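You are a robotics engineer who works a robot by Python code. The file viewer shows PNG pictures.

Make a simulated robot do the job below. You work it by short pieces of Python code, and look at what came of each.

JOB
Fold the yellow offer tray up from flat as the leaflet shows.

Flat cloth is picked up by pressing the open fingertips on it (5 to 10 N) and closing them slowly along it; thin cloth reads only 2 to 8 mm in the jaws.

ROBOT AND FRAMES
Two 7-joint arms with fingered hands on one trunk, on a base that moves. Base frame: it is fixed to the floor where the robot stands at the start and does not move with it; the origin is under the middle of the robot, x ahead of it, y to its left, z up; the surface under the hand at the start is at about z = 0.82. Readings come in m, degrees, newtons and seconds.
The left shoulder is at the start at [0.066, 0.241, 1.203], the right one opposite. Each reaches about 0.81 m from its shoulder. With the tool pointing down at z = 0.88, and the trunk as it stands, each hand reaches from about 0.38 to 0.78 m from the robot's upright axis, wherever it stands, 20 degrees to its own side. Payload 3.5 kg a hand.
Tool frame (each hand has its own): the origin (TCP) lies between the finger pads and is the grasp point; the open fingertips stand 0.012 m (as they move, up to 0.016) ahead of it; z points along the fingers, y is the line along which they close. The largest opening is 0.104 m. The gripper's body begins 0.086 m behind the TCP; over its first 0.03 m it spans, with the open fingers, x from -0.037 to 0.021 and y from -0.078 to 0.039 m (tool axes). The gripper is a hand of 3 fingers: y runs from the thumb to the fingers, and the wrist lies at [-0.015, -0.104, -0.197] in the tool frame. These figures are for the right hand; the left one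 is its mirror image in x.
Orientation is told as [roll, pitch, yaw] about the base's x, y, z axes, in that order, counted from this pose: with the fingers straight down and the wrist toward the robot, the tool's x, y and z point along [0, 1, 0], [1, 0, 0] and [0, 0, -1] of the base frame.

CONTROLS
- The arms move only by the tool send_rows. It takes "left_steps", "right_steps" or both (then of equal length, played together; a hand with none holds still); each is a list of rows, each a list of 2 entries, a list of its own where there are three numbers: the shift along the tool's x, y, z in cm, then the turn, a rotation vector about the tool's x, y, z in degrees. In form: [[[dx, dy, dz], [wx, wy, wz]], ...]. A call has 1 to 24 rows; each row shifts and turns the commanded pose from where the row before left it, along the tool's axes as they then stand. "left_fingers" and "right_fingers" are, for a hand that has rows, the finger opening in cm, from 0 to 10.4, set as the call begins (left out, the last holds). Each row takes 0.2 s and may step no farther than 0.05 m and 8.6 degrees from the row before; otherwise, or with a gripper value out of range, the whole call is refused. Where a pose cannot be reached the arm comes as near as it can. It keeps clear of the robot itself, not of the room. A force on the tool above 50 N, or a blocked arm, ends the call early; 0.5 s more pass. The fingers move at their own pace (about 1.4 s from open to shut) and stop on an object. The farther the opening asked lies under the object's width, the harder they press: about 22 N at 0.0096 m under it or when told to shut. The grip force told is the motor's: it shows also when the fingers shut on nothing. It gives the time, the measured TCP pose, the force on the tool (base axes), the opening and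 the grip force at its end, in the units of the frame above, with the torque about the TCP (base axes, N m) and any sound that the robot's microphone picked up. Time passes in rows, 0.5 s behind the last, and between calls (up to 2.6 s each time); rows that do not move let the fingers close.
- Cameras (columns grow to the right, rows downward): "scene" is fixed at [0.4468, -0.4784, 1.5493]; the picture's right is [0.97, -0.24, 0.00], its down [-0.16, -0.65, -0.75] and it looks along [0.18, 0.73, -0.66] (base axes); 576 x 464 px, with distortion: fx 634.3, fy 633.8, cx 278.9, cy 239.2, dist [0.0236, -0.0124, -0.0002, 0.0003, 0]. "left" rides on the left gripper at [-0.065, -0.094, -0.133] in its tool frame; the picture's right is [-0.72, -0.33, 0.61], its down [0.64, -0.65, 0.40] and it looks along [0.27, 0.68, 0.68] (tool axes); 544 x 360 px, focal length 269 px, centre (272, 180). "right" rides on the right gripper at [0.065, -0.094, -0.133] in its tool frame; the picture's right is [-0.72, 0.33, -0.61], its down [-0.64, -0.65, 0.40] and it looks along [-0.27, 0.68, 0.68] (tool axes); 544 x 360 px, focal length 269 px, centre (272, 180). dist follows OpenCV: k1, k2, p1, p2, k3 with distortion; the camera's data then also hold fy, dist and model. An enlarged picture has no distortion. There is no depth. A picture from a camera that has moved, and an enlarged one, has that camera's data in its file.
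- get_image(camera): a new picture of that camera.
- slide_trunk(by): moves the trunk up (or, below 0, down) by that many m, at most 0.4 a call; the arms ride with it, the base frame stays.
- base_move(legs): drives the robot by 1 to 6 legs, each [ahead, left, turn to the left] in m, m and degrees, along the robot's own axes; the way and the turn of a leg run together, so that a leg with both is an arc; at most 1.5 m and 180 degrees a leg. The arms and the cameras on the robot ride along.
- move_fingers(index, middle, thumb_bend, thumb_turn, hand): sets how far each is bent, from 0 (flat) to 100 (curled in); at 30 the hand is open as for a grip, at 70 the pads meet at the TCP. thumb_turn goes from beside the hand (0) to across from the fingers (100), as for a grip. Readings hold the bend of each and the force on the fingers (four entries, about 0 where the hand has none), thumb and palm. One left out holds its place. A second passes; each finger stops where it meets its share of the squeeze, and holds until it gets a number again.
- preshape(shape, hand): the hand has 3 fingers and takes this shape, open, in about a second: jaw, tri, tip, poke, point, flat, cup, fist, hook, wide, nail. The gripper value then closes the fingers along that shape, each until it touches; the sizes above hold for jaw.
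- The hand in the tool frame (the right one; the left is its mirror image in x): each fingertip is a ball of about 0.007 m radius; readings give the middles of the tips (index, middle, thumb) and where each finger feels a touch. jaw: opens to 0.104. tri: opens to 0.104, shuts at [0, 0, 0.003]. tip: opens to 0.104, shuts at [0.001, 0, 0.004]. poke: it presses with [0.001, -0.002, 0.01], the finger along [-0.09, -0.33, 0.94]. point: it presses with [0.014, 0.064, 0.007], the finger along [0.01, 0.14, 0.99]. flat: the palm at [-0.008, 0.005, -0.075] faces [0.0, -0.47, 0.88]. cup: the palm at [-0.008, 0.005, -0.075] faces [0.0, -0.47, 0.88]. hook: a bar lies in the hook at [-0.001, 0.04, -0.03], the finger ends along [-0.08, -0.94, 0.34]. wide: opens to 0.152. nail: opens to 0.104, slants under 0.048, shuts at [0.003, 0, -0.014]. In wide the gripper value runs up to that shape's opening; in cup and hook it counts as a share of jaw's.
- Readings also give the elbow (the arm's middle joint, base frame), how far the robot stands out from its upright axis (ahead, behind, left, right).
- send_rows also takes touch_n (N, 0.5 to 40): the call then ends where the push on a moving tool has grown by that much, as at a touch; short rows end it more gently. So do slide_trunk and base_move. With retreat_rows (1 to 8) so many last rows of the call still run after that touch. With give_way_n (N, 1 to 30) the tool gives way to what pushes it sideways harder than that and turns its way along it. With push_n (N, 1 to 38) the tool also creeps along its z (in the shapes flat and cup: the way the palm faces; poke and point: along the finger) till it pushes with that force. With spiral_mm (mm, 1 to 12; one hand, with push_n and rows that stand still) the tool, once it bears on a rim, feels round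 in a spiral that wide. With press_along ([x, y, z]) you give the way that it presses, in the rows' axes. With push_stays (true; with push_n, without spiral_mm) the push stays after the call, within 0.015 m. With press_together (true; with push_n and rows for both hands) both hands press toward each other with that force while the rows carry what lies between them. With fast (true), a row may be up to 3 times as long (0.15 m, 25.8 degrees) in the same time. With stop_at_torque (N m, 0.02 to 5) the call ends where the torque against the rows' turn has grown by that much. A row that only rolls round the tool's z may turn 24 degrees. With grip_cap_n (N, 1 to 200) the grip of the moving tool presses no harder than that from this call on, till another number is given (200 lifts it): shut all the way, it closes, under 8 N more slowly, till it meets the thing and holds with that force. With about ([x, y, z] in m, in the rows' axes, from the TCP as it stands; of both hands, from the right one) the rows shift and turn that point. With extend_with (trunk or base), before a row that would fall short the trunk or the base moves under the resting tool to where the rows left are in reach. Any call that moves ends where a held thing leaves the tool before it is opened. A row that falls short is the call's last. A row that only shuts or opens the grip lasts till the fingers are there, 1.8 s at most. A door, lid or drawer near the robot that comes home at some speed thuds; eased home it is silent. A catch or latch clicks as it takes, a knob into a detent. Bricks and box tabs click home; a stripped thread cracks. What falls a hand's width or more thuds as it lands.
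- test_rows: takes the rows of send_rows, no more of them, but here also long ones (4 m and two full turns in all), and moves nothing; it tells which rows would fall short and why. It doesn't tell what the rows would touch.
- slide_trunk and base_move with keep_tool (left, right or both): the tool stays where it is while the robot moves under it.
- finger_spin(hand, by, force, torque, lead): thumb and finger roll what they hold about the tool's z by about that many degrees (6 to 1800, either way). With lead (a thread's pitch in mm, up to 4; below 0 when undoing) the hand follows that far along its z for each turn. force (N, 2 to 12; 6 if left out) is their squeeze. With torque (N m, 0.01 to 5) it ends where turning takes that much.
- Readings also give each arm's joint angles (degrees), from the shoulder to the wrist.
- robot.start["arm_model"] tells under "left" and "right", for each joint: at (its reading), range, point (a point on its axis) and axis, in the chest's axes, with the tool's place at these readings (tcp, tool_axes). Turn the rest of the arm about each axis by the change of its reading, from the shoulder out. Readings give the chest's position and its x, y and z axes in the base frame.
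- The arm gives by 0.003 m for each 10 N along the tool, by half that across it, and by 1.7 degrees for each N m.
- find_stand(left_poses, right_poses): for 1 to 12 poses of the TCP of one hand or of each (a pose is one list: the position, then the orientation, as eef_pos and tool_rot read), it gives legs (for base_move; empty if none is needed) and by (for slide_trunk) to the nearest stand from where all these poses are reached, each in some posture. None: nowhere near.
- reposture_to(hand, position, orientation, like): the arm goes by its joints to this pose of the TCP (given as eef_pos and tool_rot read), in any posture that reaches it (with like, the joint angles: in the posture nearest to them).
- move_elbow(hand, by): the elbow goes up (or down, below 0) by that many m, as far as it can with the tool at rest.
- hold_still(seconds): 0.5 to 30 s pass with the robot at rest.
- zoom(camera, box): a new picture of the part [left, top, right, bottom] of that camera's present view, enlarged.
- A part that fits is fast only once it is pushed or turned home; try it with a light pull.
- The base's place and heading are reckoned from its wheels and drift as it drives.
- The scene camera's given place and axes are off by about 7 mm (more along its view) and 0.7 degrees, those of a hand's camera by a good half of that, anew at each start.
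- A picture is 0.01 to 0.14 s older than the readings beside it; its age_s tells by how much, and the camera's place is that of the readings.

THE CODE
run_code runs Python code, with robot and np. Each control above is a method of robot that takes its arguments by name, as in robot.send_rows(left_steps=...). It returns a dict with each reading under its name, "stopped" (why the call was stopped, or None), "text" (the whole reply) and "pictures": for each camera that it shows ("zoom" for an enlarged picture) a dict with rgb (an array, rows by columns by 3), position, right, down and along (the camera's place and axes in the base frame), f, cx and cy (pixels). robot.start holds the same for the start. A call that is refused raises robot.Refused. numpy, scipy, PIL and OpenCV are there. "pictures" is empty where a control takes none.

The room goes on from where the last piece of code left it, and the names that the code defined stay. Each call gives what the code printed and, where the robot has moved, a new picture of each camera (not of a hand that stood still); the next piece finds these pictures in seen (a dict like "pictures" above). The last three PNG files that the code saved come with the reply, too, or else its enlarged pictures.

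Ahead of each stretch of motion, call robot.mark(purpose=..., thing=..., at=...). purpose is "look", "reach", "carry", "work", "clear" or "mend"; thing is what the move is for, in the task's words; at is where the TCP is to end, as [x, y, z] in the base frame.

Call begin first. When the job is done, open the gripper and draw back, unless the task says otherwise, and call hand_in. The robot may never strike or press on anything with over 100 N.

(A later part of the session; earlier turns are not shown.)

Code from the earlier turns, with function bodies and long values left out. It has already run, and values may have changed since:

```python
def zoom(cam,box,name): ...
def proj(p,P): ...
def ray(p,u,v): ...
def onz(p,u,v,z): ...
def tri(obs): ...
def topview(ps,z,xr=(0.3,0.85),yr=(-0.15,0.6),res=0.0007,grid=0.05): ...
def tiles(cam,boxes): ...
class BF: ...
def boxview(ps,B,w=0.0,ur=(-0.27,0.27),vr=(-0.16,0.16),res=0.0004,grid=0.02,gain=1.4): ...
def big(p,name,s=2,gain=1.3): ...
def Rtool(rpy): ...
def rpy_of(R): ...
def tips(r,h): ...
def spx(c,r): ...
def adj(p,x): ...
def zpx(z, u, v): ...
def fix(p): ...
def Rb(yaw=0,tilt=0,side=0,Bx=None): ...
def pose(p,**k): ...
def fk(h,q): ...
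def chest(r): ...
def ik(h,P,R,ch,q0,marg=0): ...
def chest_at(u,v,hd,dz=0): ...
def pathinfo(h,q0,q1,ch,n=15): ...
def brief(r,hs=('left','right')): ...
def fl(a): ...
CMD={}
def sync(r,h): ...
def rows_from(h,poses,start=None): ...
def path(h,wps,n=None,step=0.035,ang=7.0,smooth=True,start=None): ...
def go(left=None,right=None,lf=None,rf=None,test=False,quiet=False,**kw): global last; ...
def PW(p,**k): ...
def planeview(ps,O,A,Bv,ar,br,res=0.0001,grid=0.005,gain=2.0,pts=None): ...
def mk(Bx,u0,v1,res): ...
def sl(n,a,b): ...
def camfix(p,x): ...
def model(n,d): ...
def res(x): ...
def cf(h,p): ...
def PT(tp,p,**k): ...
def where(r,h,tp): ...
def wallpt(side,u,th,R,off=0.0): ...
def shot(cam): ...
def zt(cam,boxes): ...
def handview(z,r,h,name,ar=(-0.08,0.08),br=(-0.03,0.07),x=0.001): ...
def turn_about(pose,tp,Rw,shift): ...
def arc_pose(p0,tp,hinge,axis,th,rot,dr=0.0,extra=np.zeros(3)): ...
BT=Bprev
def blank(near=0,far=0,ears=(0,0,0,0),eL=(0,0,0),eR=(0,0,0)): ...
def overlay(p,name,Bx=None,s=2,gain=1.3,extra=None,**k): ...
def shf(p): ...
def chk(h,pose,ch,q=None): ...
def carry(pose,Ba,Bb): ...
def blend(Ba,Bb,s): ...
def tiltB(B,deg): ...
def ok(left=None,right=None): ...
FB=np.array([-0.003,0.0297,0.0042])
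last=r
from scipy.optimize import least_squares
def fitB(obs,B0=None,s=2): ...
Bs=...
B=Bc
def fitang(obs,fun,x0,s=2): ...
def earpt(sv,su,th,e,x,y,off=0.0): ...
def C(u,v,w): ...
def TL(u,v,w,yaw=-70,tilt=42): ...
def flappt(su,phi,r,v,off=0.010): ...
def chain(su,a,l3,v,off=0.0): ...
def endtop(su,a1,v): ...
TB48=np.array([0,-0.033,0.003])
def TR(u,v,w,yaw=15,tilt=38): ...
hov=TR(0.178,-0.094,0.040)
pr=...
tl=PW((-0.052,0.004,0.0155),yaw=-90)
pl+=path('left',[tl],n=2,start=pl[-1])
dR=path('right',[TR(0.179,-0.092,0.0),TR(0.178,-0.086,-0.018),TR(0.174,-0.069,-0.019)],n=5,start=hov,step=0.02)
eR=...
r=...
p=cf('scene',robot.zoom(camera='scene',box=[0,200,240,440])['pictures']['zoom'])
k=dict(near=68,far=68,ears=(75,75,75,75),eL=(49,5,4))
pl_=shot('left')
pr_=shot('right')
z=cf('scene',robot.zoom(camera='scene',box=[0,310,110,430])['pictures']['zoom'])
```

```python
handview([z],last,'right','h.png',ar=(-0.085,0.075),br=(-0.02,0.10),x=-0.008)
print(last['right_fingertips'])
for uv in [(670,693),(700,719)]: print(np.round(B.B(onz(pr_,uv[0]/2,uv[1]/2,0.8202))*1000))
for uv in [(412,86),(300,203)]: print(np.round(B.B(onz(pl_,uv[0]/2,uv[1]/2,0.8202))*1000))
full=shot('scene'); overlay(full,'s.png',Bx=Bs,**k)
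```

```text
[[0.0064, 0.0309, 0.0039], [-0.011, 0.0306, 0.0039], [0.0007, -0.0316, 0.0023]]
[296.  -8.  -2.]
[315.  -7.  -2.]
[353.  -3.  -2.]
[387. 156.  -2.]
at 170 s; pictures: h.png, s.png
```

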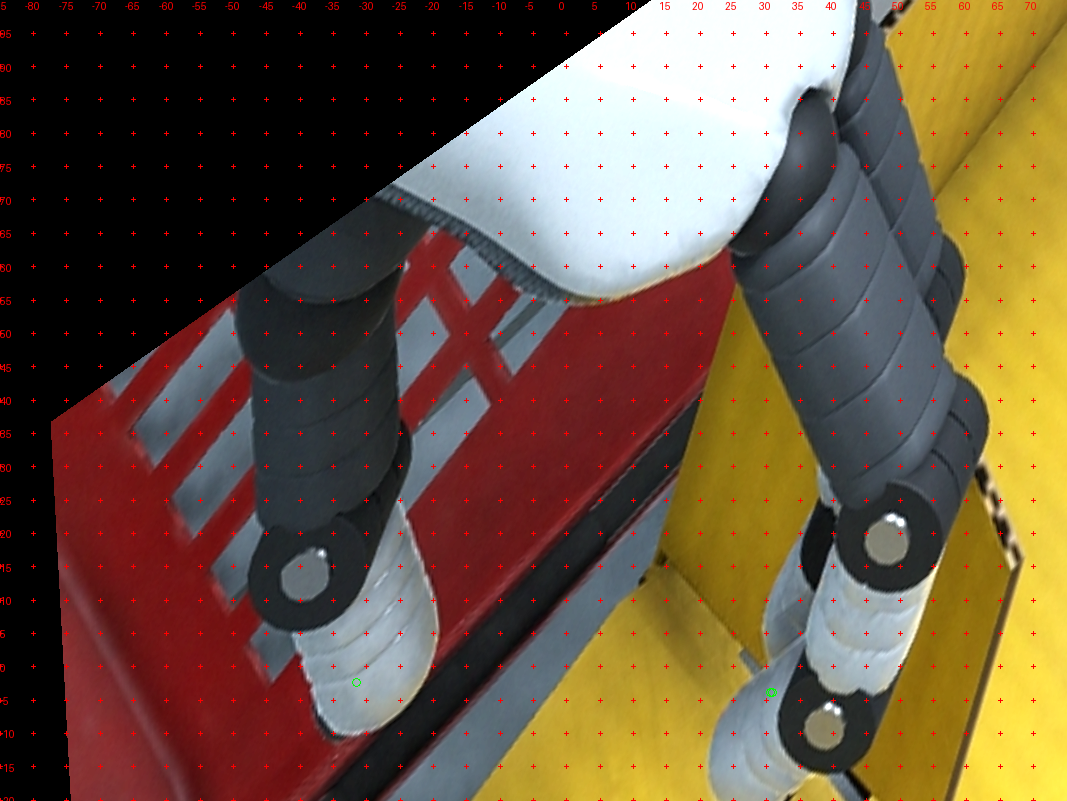

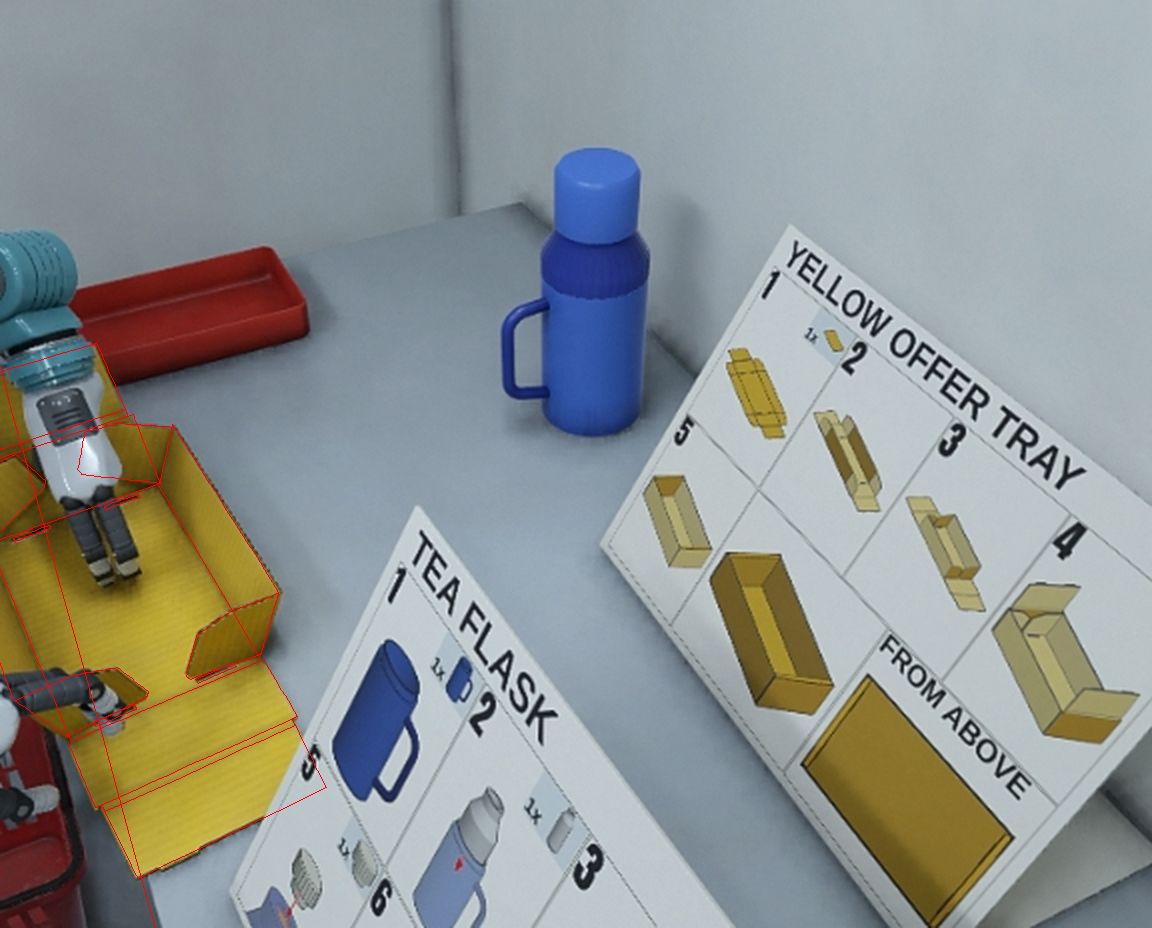

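```python
dR=path('right',[TR(0.179,-0.093,0.002),TR(0.178,-0.086,-0.018),TR(0.174,-0.068,-0.020)],n=5,step=0.02)
eR[0]=TR(*flappt(1,0,.056,-.0675),yaw=15)
pr=dR+eR
print([round(float(np.linalg.norm(x[0]-y[0]))*1000) for x,y in zip(pr,pr[1:])])
if ok(right=pr):
    robot.mark(purpose='work',thing='fold the right end wall up',at=[float(x) for x in pr[-1][0]])
    r=go(right=pr)
    p=cf('scene',robot.zoom(camera='scene',box=[0,200,240,440])['pictures']['zoom'])
    k=dict(near=68,far=68,ears=(75,100,75,100),eL=(49,5,4),eR=(93,7,6))
    overlay(p,'s.png',Bx=Bs,**k)
    pl_=shot('left'); pr_=shot('right')
    overlay(pl_,'l.png',gain=1.6,**k); overlay(pr_,'r.png',gain=1.6,**k)
```

```text
[13, 15, 9, 15, 10, 8, 10, 15, 18, 17, 18, 17, 17, 17, 16, 14, 12]
t 174.2 stopped: None
left tcp [-48.6   6.2  12.3] rot [0.5, -0.2, -71.2] F(box) [ 0.7  0.1 26.7] w 0.0478 g 0.0 jaw ff [8.5, 2.1, 0.1, 0.0, 16.4, 0.1]
   tips [[-17.5, 0.7, 8.1], [-17.8, 17.4, 9.0], [-80.2, 6.0, 9.4]] q [31.0, 31.0, -31.0, 104.0, 65.0, -79.0, -43.0] elb [-0.34 -0.18  0.15]
right tcp [ 92.3 -16.7 121.5] rot [-0.5, -37.7, 93.4] F(box) [ 2.  -0.   0.6] w 0.0477 g 0.0 wide ff [0.0, 0.0, 0.0, 0.0, 1.8, 0.0]
   tips [[64.7, -15.9, 137.3], [69.5, 0.8, 137.2], [114.9, -23.5, 100.4]] q [68.0, 44.0, -84.0, 103.0, -39.0, 26.0, 99.0] elb [ 0.48 -0.25  0.27]
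   | left_touch: [[-0.0096, 0.0325, 0.0127], [0.0072, 0.0301, 0.0116], [-0.0038, -0.0354, 0.0122]]
   | right_touch: [-, -, [0.0026, -0.0281, 0.0078]]
   | right joints allow a turn about the tool's z of: [180.0, -270.0]
   | stops so far: 1
at 174 s; pictures: scene, right, s.png, l.png, r.png
```

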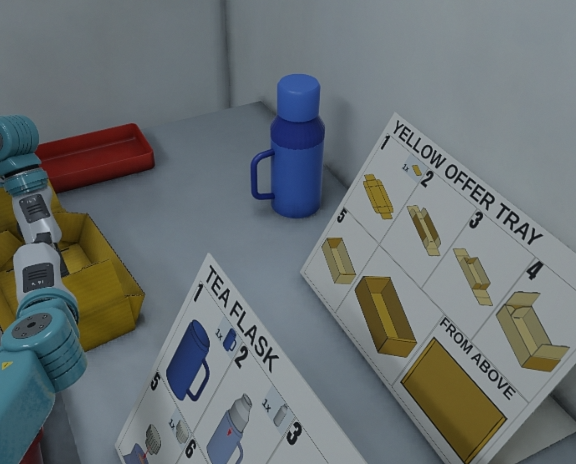

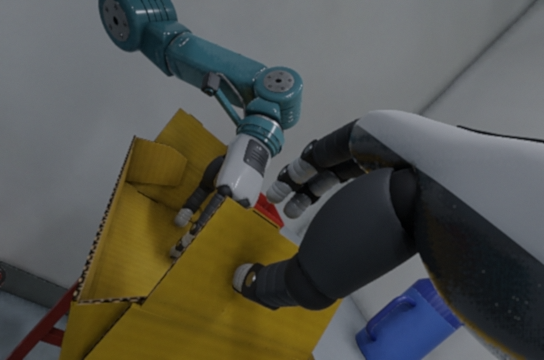

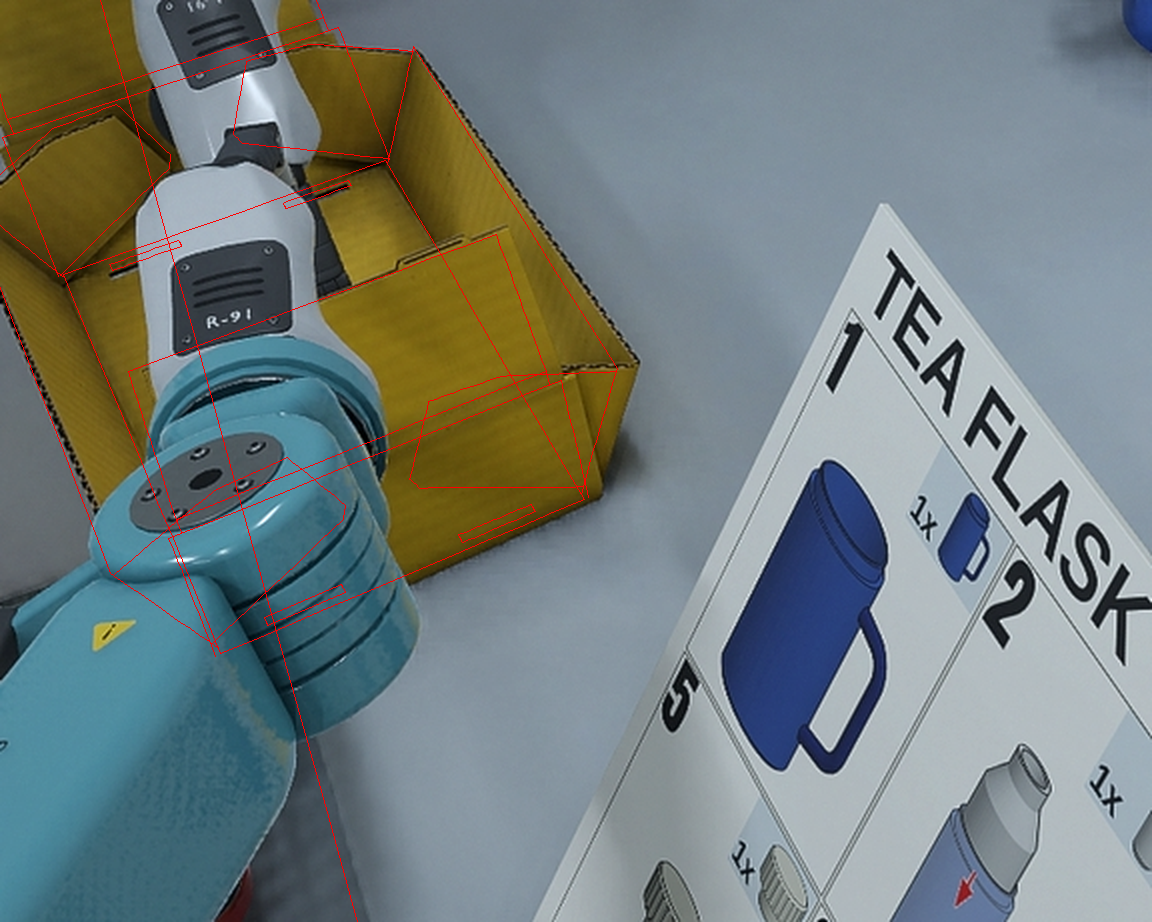

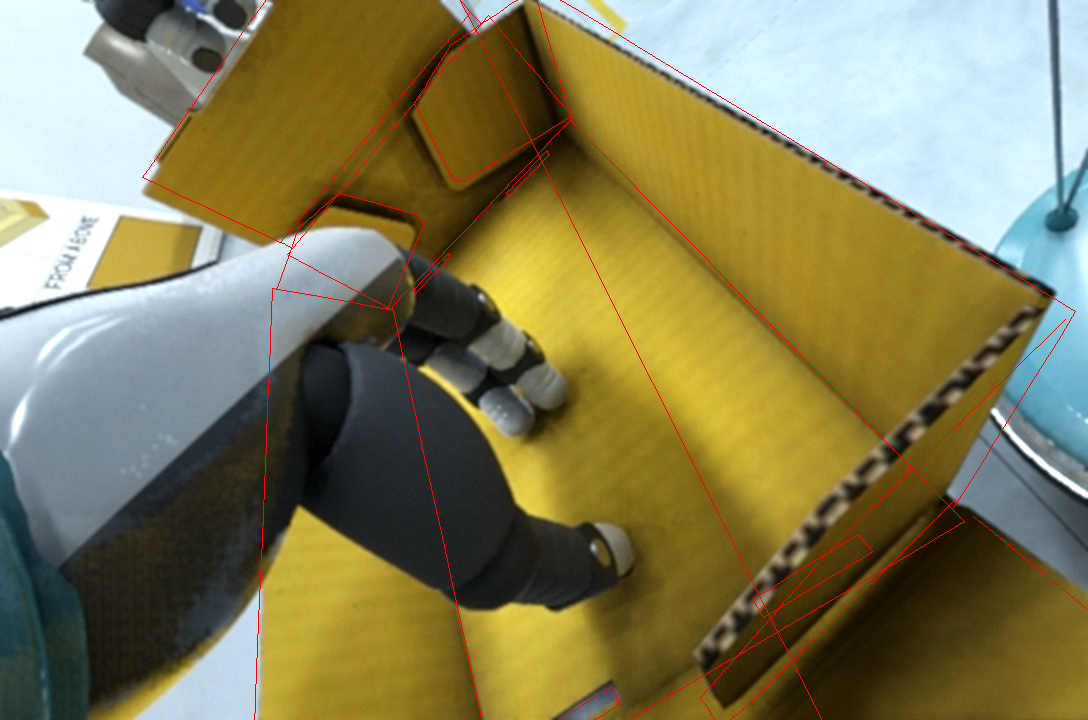

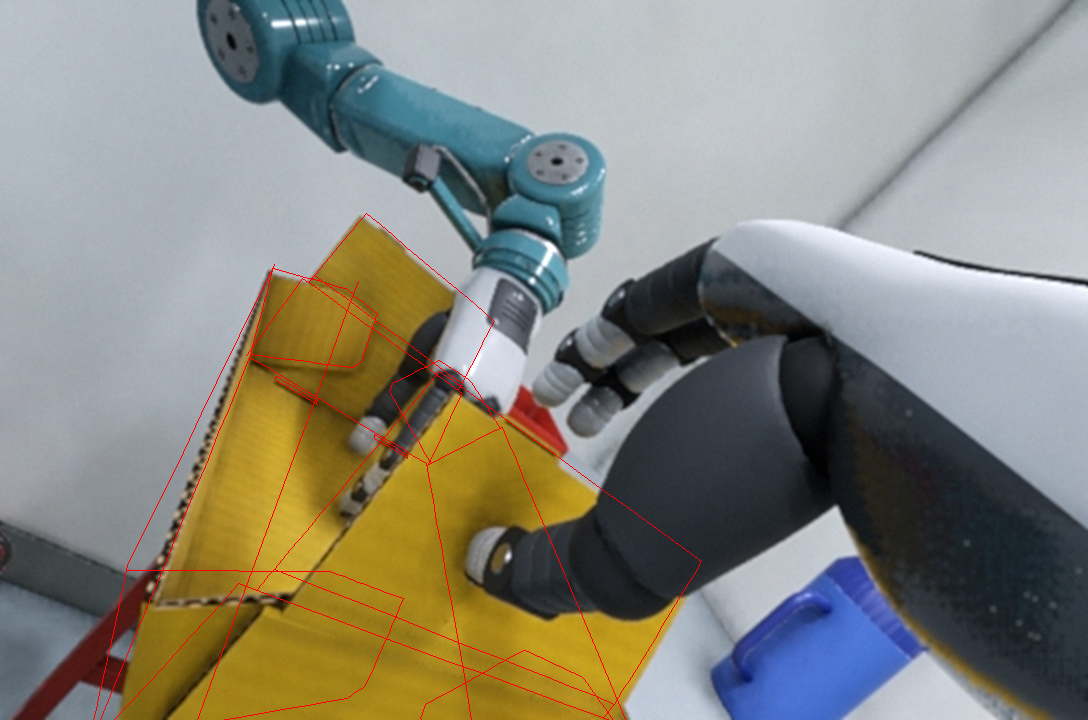

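```python
F48=np.array([-0.0023,0.0308,0.0039]); T48=np.array([0.0007,-0.0316,0.0023])
def FR(u,v,w,yaw=90,tilt=38): return PT(F48,(u,v,w),yaw=yaw,tilt=tilt)
pr=path('right',[FR(0.11,-0.007,0.133,yaw=77),FR(0.17,-0.006,0.131,yaw=80),FR(0.205,-0.005,0.128,yaw=82),FR(0.221,-0.005,0.120,yaw=83)],n=8,step=0.02)
if ok(right=pr):
    robot.mark(purpose='reach',thing='right inner wall (fingers behind it)',at=[float(x) for x in pr[-1][0]])
    r=go(right=pr)
    p=cf('scene',robot.zoom(camera='scene',box=[0,200,240,440])['pictures']['zoom'])
    k=dict(near=68,far=68,ears=(75,75,75,75),eL=(49,5,4),eR=(47,4,3))
    overlay(p,'s.png',Bx=Bs,**k)
    pl_=shot('left'); pr_=shot('right')
    overlay(pl_,'l.png',gain=1.6,**k); overlay(pr_,'r.png',gain=1.6,**k)
```

```text
t 177.0 stopped: None
left tcp [-48.3   5.8  12. ] rot [0.4, -0.1, -71.3] F(box) [ 1.3  0.3 26.6] w 0.0486 g 0.0 jaw ff [8.5, 1.6, 0.1, 0.0, 16.6, 0.0]
   tips [[-17.2, 0.4, 7.7], [-17.5, 17.0, 8.6], [-80.8, 6.0, 9.4]] q [31.0, 31.0, -31.0, 104.0, 65.0, -79.0, -43.0] elb [-0.34 -0.18  0.15]
right tcp [247.  -11.2 103.9] rot [-0.5, -37.9, 101.3] F(box) [ 0.7 -0.2 -0.9] w 0.0483 g 0.0 wide ff [0.0, 0.0, 0.1, 0.1, 0.1, 0.1]
   tips [[219.6, -14.2, 119.8], [222.1, 3.0, 119.7], [270.2, -14.7, 82.7]] q [64.0, 51.0, -74.0, 78.0, -28.0, 64.0, 81.0] elb [ 0.5  -0.29  0.27]
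   | left_touch: [[-0.0095, 0.0326, 0.012], [0.0068, 0.0303, 0.0128], [-0.0037, -0.0355, 0.0116]]
   | right joints allow a turn about the tool's z of: [60.0, -290.0]
   | stops so far: 1
at 177 s; pictures: scene, right, s.png, l.png, r.png
```

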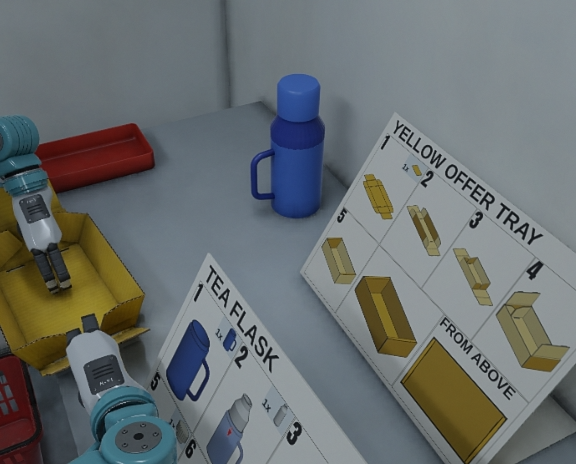

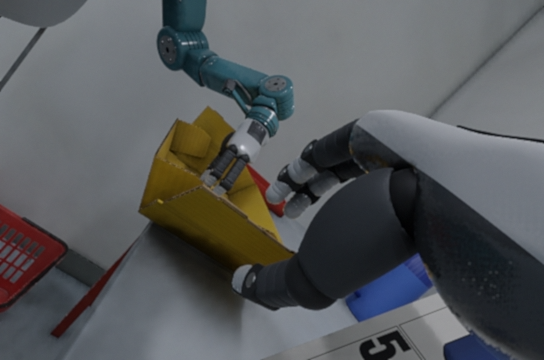

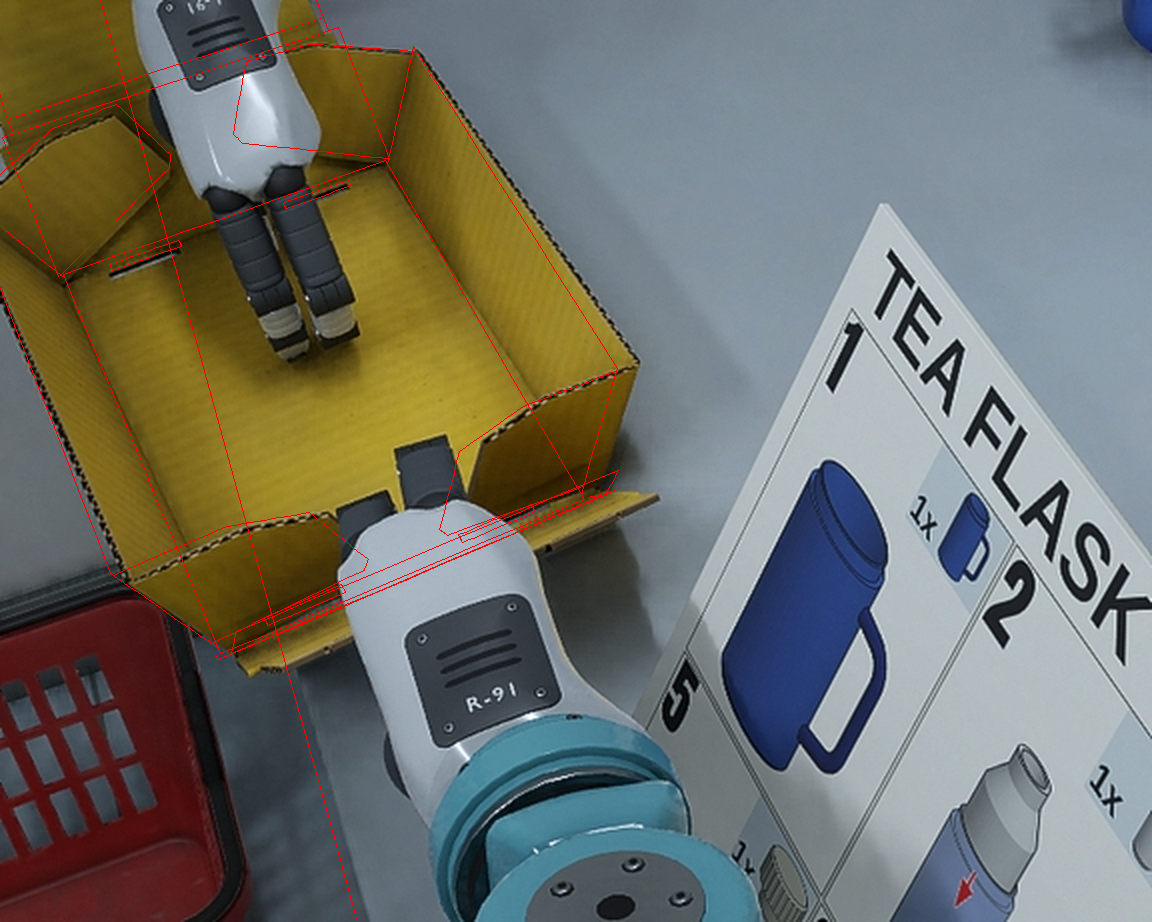

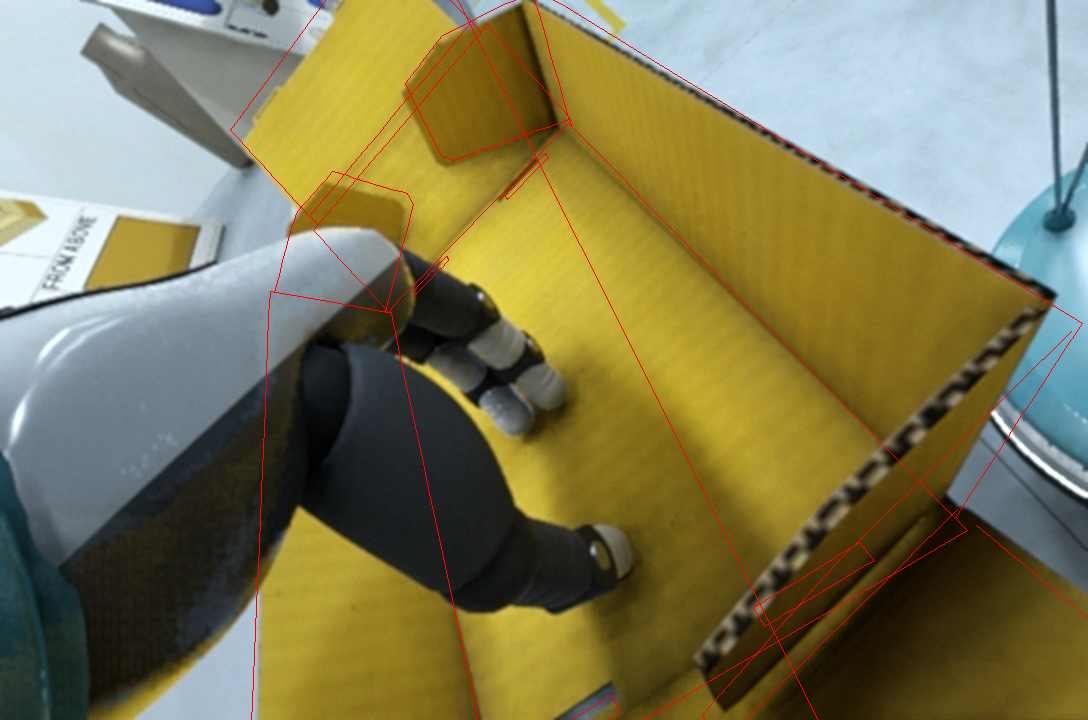

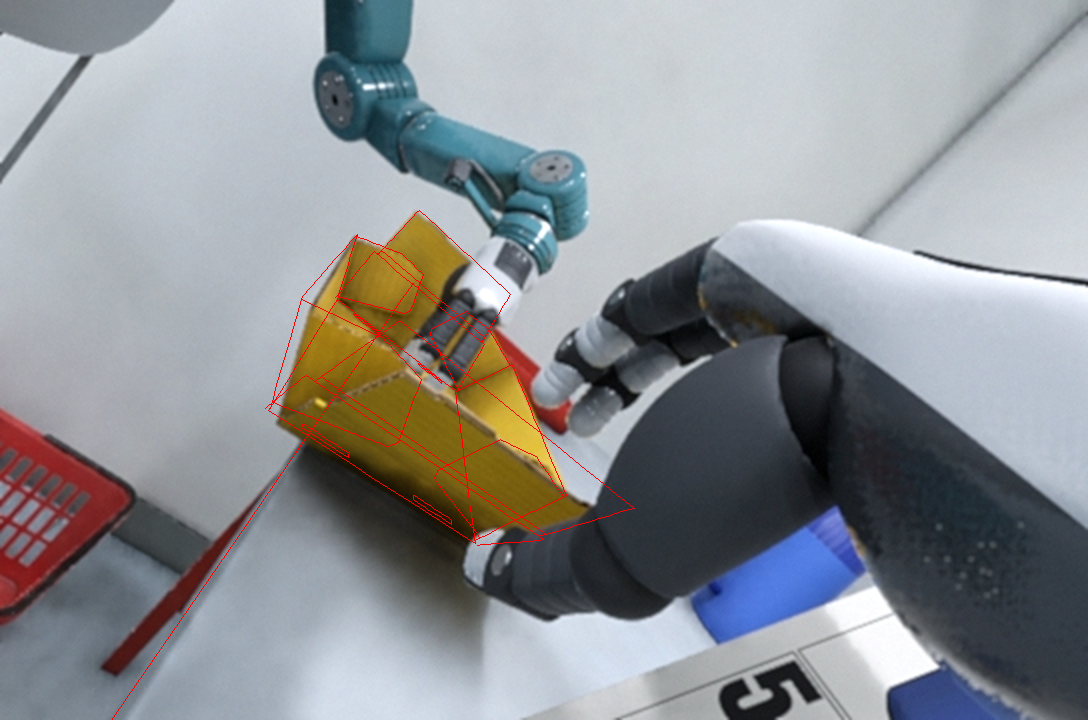

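```python
SB=(Bs.c[:2]-B.c[:2],Bs.ang-B.ang); print(SB)
def sceneB(Bx): return BF(Bx.c[:2]+SB[0],Bx.ang+SB[1],0.8227)
def fitall(obs,x0,B0=None,s=2):
    B0=B0 or B
    def f(x):
        Bx=BF(B0.c[:2]+x[:2]/1000,B0.ang+x[2],0.8227); res=[]
        for pic,sc,pts in obs:
            Bq=sceneB(Bx) if sc else Bx
            for m,uv in pts:
                m=m(x[3:]) if callable(m) else np.array(m)
                q,_=proj(pic,Bq.W(m)[None]); res+=list((q[0]+0.5)*s-np.array(uv))
        return np.array(res)
    so=least_squares(f,[0,0,0]+list(x0),loss='soft_l1',f_scale=3); x=so.x; Bx=BF(B0.c[:2]+x[:2]/1000,B0.ang+x[2],0.8227)
    print('centre in old B',np.round(B0.B(Bx.c)*1000,1),'dang %.2f'%x[2],'angles',np.round(x[3:],1),'\nres',np.round(so.fun).astype(int).tolist()); return Bx,x[3:]
wt=lambda sv,u,i: (lambda a: np.array(wallpt(sv,u,a[i],.063,.0012)))
tipR=lambda v: (lambda a: chain(1,(a[2],3.5,3),.0606,v,.0012))
Bn,an=fitall([(p,1,[((-.1117,-.0525,0),(111,276)),((-.1117,-.023,0),(181,251)),((-.1117,.0525,0),(349,188)),(wt(1,.115,1),(637,364)),(wt(-1,.115,0),(128,580)),(wt(1,-.115,1),(417,51)),(tipR(.0655),(659,496))]),
              (pl_,0,[((.1117,-.0525,0),(536,161)),((.1117,-.023,0),(500,203)),((-.1117,.023,0),(612,692)),(wt(-1,-.115,0),(1052,295)),(tipR(.0655),(244,143))]),
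              (pr_,0,[(tipR(-.0655),(408,372)),(wt(-1,-.115,0),(358,238))])],[68,68,46])
B=Bn; Bs=sceneB(B)
k=dict(near=an[0],far=an[1],ears=(75,75,75,75),eL=(49,5,4),eR=(an[2],3.5,3))
overlay(p,'s.png',Bx=Bs,**k); overlay(pl_,'l.png',gain=1.6,**k); overlay(pr_,'r.png',gain=1.6,**k)
brief(last); print(B.ang-BT.ang,np.round(BT.B(B.c)*1000), chain(1,(an[2],3.5,3),.0606,0))
```

```text
(array([ 0.00384717, -0.00168987]), np.float64(-0.11973514542313879))
centre in old B [3.  2.6 0. ] dang 1.59 angles [68.1 67.2 41.9] 
res [2, -2, 0, -3, 1, -3, 0, -1, 1, -1, 0, -3, -1, 2, 0, 0, -3, -1, 1, 2, -1, -4, -4, 2, -7, -4, -3, -4]
t 177.0 stopped: None
left tcp [-51.2   4.6  12. ] rot [0.4, -0.1, -71.3] F(box) [ 1.3  0.3 26.6] w 0.0486 g 0.0 jaw ff [8.5, 1.6, 0.1, 0.0, 16.6, 0.0]
   tips [[-20.2, -1.7, 7.7], [-20.0, 15.0, 8.6], [-83.6, 5.7, 9.4]] q [31.0, 31.0, -31.0, 104.0, 65.0, -79.0, -43.0] elb [-0.35 -0.18  0.15]
right tcp [243.5 -20.6 103.9] rot [-0.5, -37.9, 101.3] F(box) [ 0.7 -0.2 -0.9] w 0.0483 g 0.0 wide ff [0.0, 0.0, 0.1, 0.1, 0.1, 0.1]
   tips [[216.1, -22.8, 119.8], [219.0, -5.7, 119.7], [266.7, -24.8, 82.7]] q [64.0, 51.0, -74.0, 78.0, -28.0, 64.0, 81.0] elb [ 0.49 -0.3   0.27]
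   | left_touch: [[-0.0095, 0.0326, 0.012], [0.0068, 0.0303, 0.0128], [-0.0037, -0.0355, 0.0116]]
   | right joints allow a turn about the tool's z of: [60.0, -290.0]
   | stops so far: 1
7.4193483345803966 [  -3. -197.    0.] [0.21003284 0.         0.09238087]
at 177 s; pictures: s.png, l.png, r.png
```

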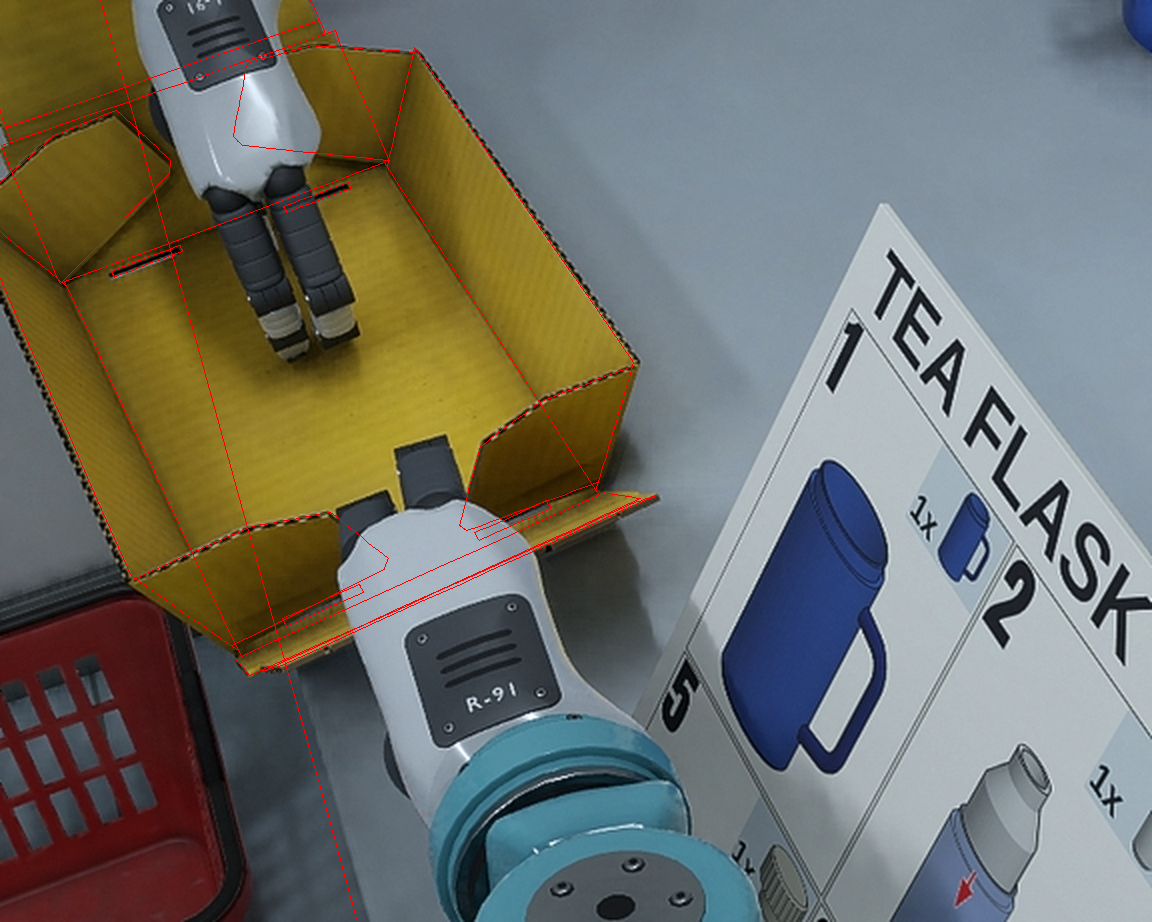

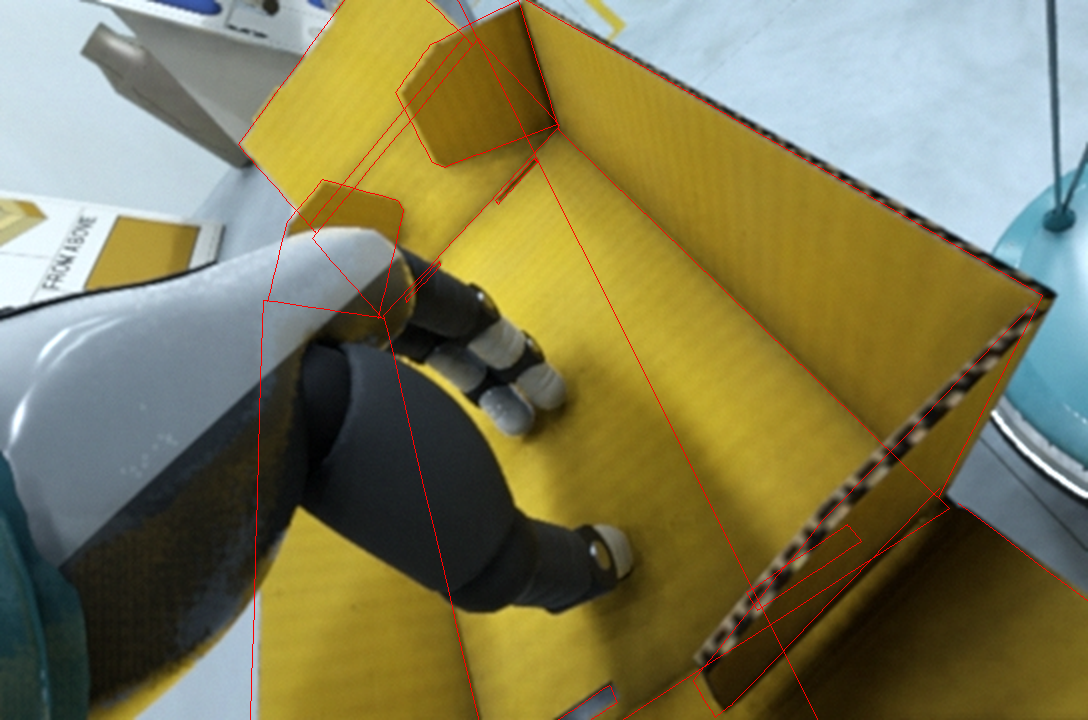

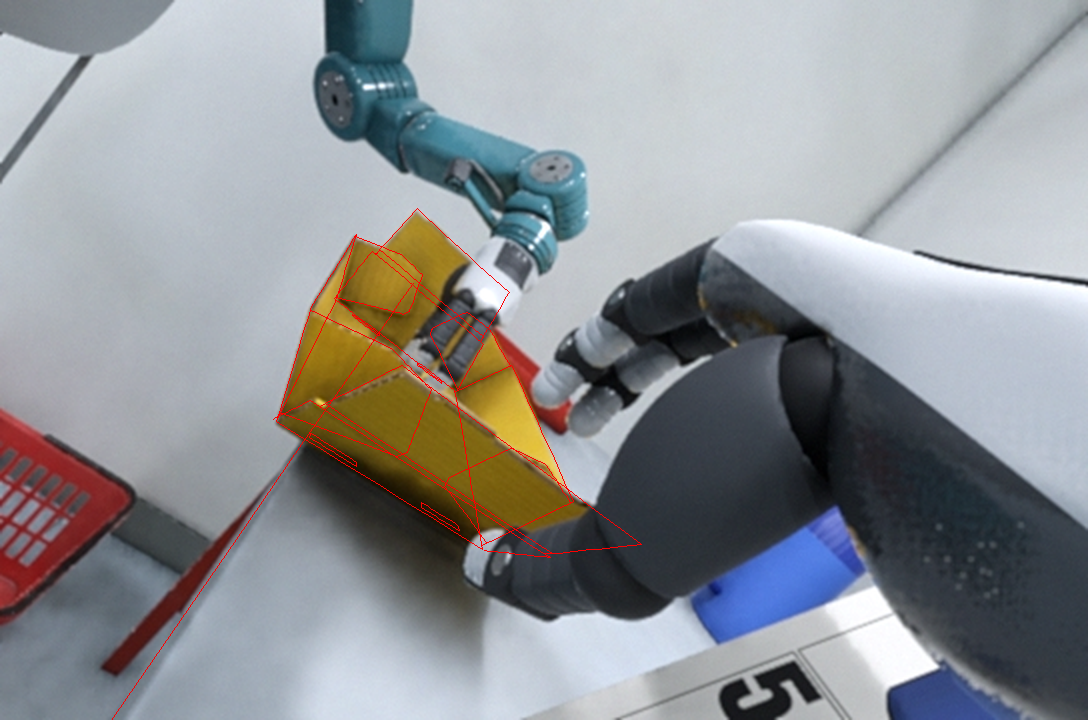

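```python
a=path('right',[FR(0.227,-0.015,0.104,yaw=81),FR(0.227,-0.016,0.084,yaw=81),FR(0.216,-0.015,0.075,yaw=81)],n=4,step=0.015)
b=path('right',[FR(0.197,-0.012,0.080,yaw=82),FR(0.180,-0.009,0.092,yaw=84),FR(0.160,-0.006,0.102,yaw=86),FR(0.140,-0.003,0.108,yaw=88),FR(0.122,-0.001,0.110,yaw=89)],n=7,start=a[-1],step=0.015)
c=path('right',[FR(0.102,0,0.108,tilt=36),FR(0.088,0,0.101,tilt=33),FR(0.078,0,0.091,tilt=29),FR(0.072,0,0.077,tilt=25)],n=7,start=b[-1],step=0.015)
pr=a+b+c
for P_,R_ in c: print(np.round(B.B(P_+R_@F48)*1000),np.round(B.B(P_+R_@T48)*1000))
fin=path('right',[PW((0.103,0,0.045),yaw=90,tilt=12),PW((0.115,0,0.030),yaw=90,tilt=0)],n=5,start=c[-1])
if ok(right=pr+fin):
    robot.mark(purpose='work',thing='roll the right inner wall over the ears',at=[float(x) for x in fin[-1][0]])
    r=go(right=pr)
    p=cf('scene',robot.zoom(camera='scene',box=[0,200,240,440])['pictures']['zoom'])
    k=dict(near=72,far=72,ears=(75,95,75,95),eL=(49,5,4),eR=(92,48,40))
    overlay(p,'s.png',Bx=Bs,**k)
    pl_=shot('left'); pr_=shot('right')
    overlay(pl_,'l.png',gain=1.6,**k); overlay(pr_,'r.png',gain=1.6,**k)
```

```text
[113.  -0. 109.] [164.  -4.  73.]
[105.  -0. 108.] [156.  -3.  73.]
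[ 96.   0. 106.] [148.  -3.  72.]
[ 88.   0. 101.] [141.  -3.  68.]
[81. -0. 94.] [135.  -3.  64.]
[75. -0. 86.] [131.  -3.  59.]
[72.  0. 77.] [129.  -3.  52.]
t 181.1 stopped: None
left tcp [-51.4   4.5  12.2] rot [0.5, 0.0, -71.3] F(box) [ 0.4  0.7 27.2] w 0.0482 g 0.1 jaw ff [7.4, 0.9, 0.0, 0.0, 18.9, 0.0]
   tips [[-20.5, -1.8, 7.9], [-20.3, 14.9, 8.8], [-83.9, 5.5, 9.7]] q [31.0, 31.0, -31.0, 104.0, 65.0, -79.0, -43.0] elb [-0.35 -0.18  0.15]
right tcp [102.9  -2.1  72.7] rot [-0.4, -25.5, 110.2] F(box) [ 4.3 -2.4  9.2] w 0.049 g 0.1 wide ff [4.4, 4.9, 0.0, 0.0, 0.0, 0.1]
   tips [[71.9, -8.6, 82.0], [73.6, 8.8, 82.4], [130.4, -2.6, 57.0]] q [73.0, 32.0, -86.0, 79.0, -44.0, 51.0, 96.0] elb [ 0.42 -0.22  0.27]
   | left_touch: [[-0.0098, 0.0327, 0.0121], [0.0076, 0.0297, 0.0124], [-0.0032, -0.0357, 0.0114]]
   | right_touch: [[0.0101, 0.0343, 0.0126], [-0.0072, 0.0298, 0.0124], -]
   | right joints allow a turn about the tool's z of: [250.0, -360.0]
   | stops so far: 1
at 181 s; pictures: scene, right, s.png, l.png, r.png
```

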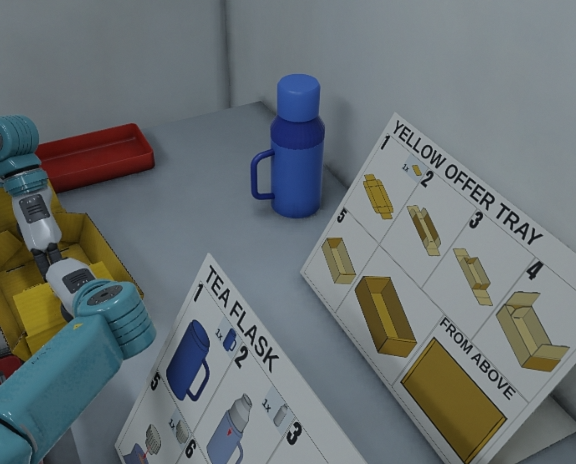

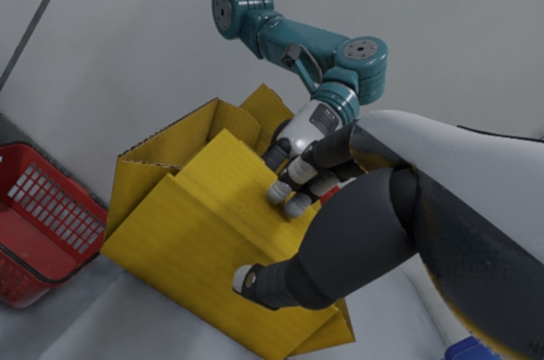

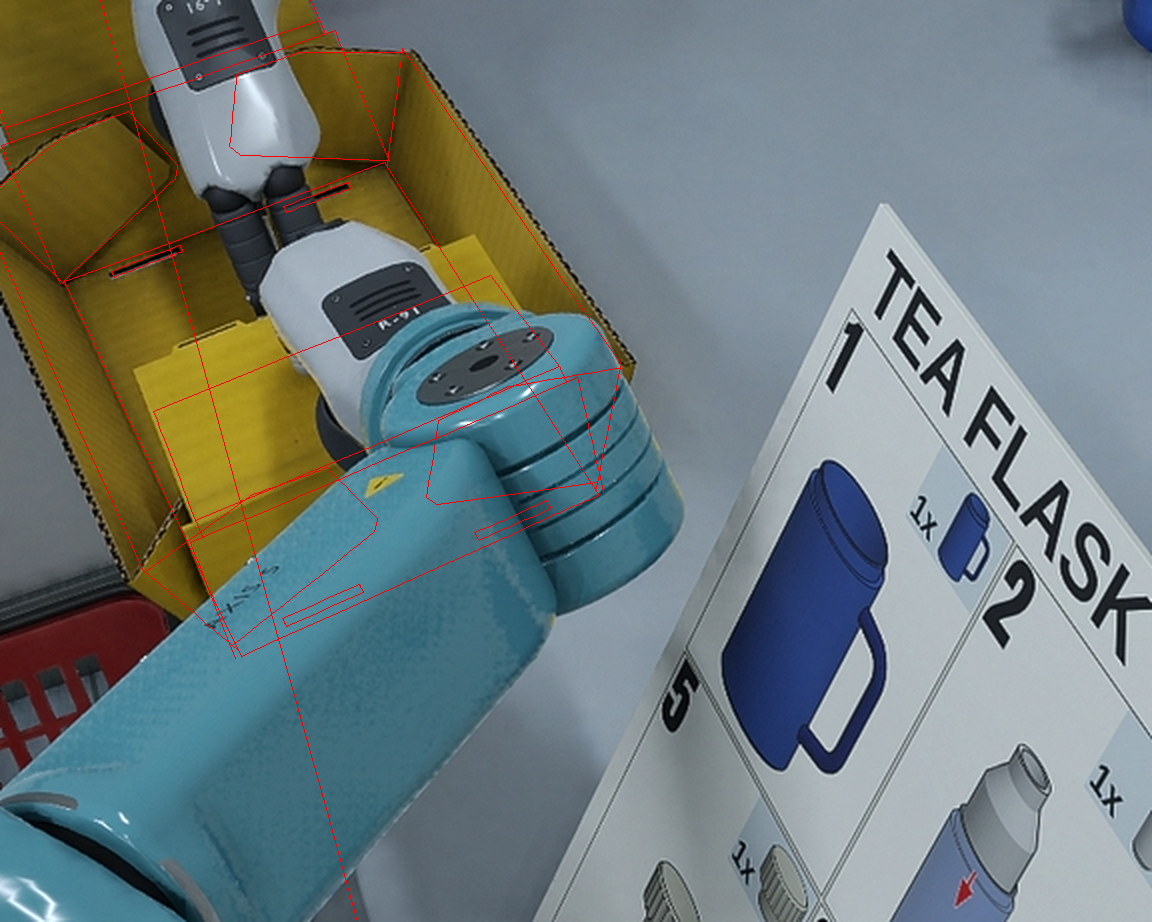

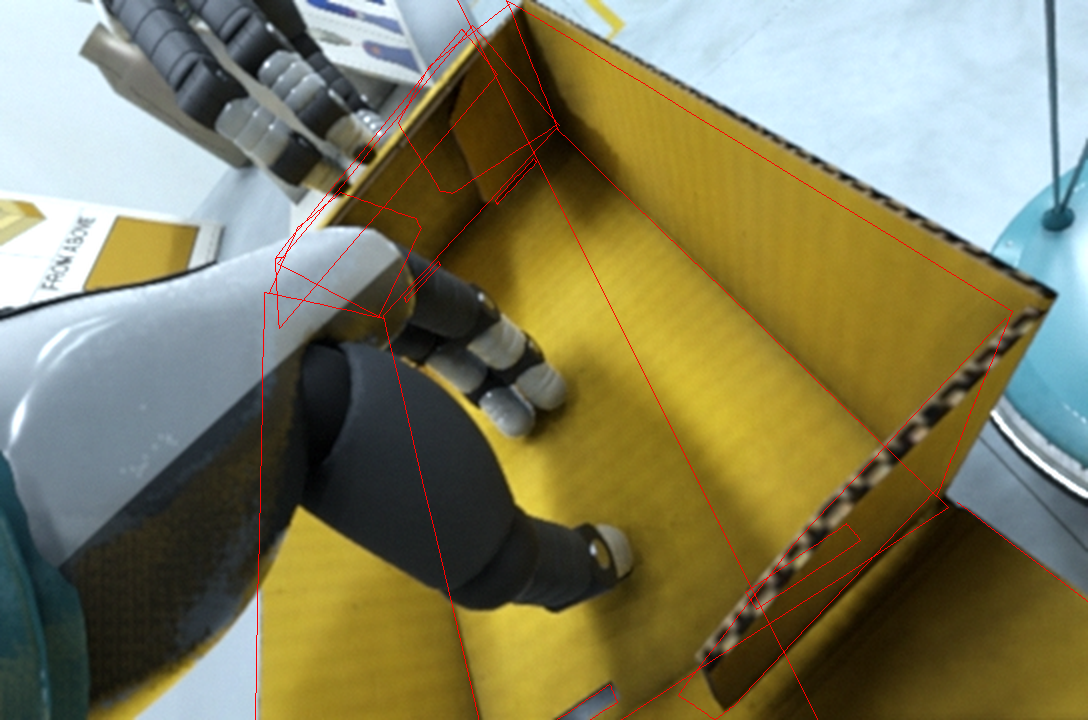

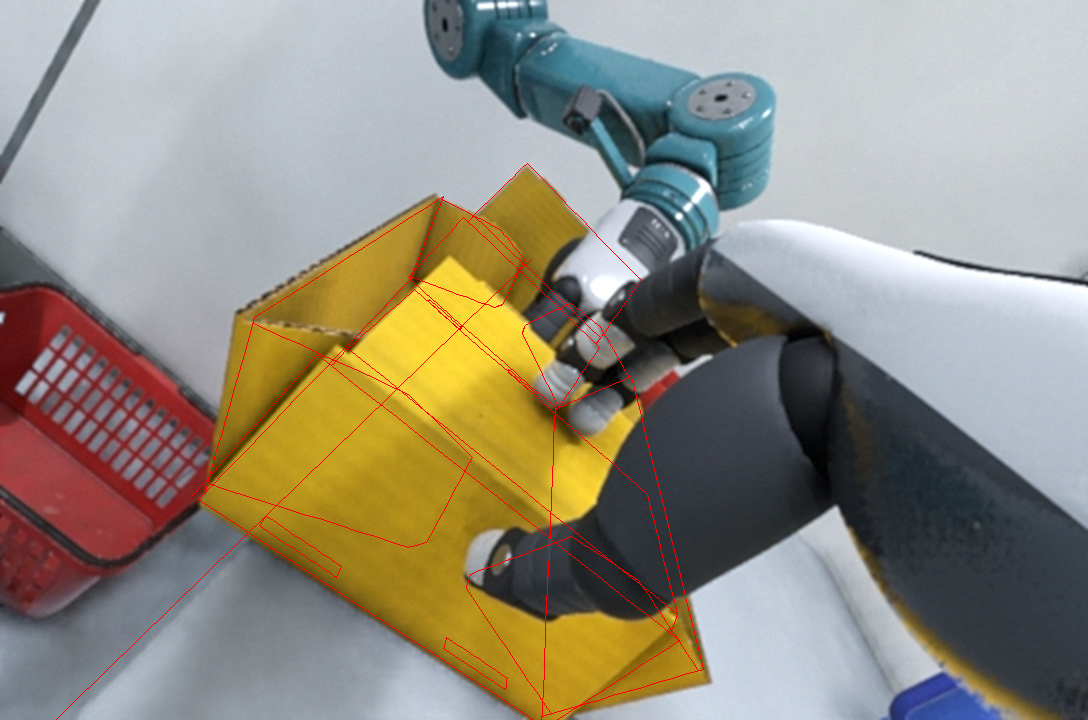

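```python
def R3(v,l=.0606,off=.002): return lambda a: chain(1,(a[2],a[3]/2,a[3]/2),l,v,off)
ET=lambda v: (lambda a: endtop(1,a[2],v)+np.array([.002,0,0]))
Bn,an=fitall([(p,1,[((-.1117,-.0525,0),(111,276)),((-.1117,-.023,0),(181,251)),((-.1117,.0525,0),(349,188)),(wt(1,.115,1),(633,364)),(wt(-1,.115,0),(131,580)),(R3(.0655),(476,235)),(R3(-.0655),(134,371)),(ET(-.073),(182,527))]),
              (pl_,0,[((-.1117,.023,0),(612,692)),(wt(-1,-.115,0),(1054,295)),(lambda a:earpt(-1,1,a[0],a[4],.0675,.0455),(451,123)),(lambda a:earpt(-1,1,a[0],a[4],.065,.005),(482,203))]),
              (pr_,0,[(R3(-.0655),(450,256)),(ET(-.073),(339,346)),((.1205,-.073,0),(200,502)),(wt(-1,.115,0),(236,315)),(wt(1,.115,1),(710,683))])],[68,68,100,70,120])
k=dict(near=an[0],far=an[1],ears=(75,an[4],75,an[4]),eL=(49,5,4),eR=(an[2],an[3]/2,an[3]/2))
overlay(pr_,'r.png',Bx=Bn,gain=1.6,**k)
z=cf('right',robot.zoom(camera='right',box=[90,110,250,220])['pictures']['zoom']); overlay(z,'z.png',Bx=Bn,gain=1.6,**k)
z=cf('left',robot.zoom(camera='left',box=[140,0,320,120])['pictures']['zoom']); overlay(z,'z2.png',Bx=Bn,gain=2.2,**k)
print(chain(1,k['eR'],0,0),earpt(-1,1,an[0],an[4],.043,.058),earpt(-1,1,an[0],an[4],.0675,.0455))
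```

```text
centre in old B [-0.4  0.5  0. ] dang 0.13 angles [ 67.7  68.1 102.6  64.  129.2] 
res [2, -2, 1, -3, 1, -4, 2, -3, -1, -1, 0, -2, 3, -4, 3, 0, 2, 3, -2, -3, -5, 0, 7, 1, -3, 1, -7, -1, -10, 0, -2, -5, 0, -5]
[0.09960044 0.         0.06660286] [ 0.08731734 -0.062238    0.06631237] [ 0.07182955 -0.03992729  0.0619695 ]
at 181 s; pictures: r.png, z.png, z2.png
```

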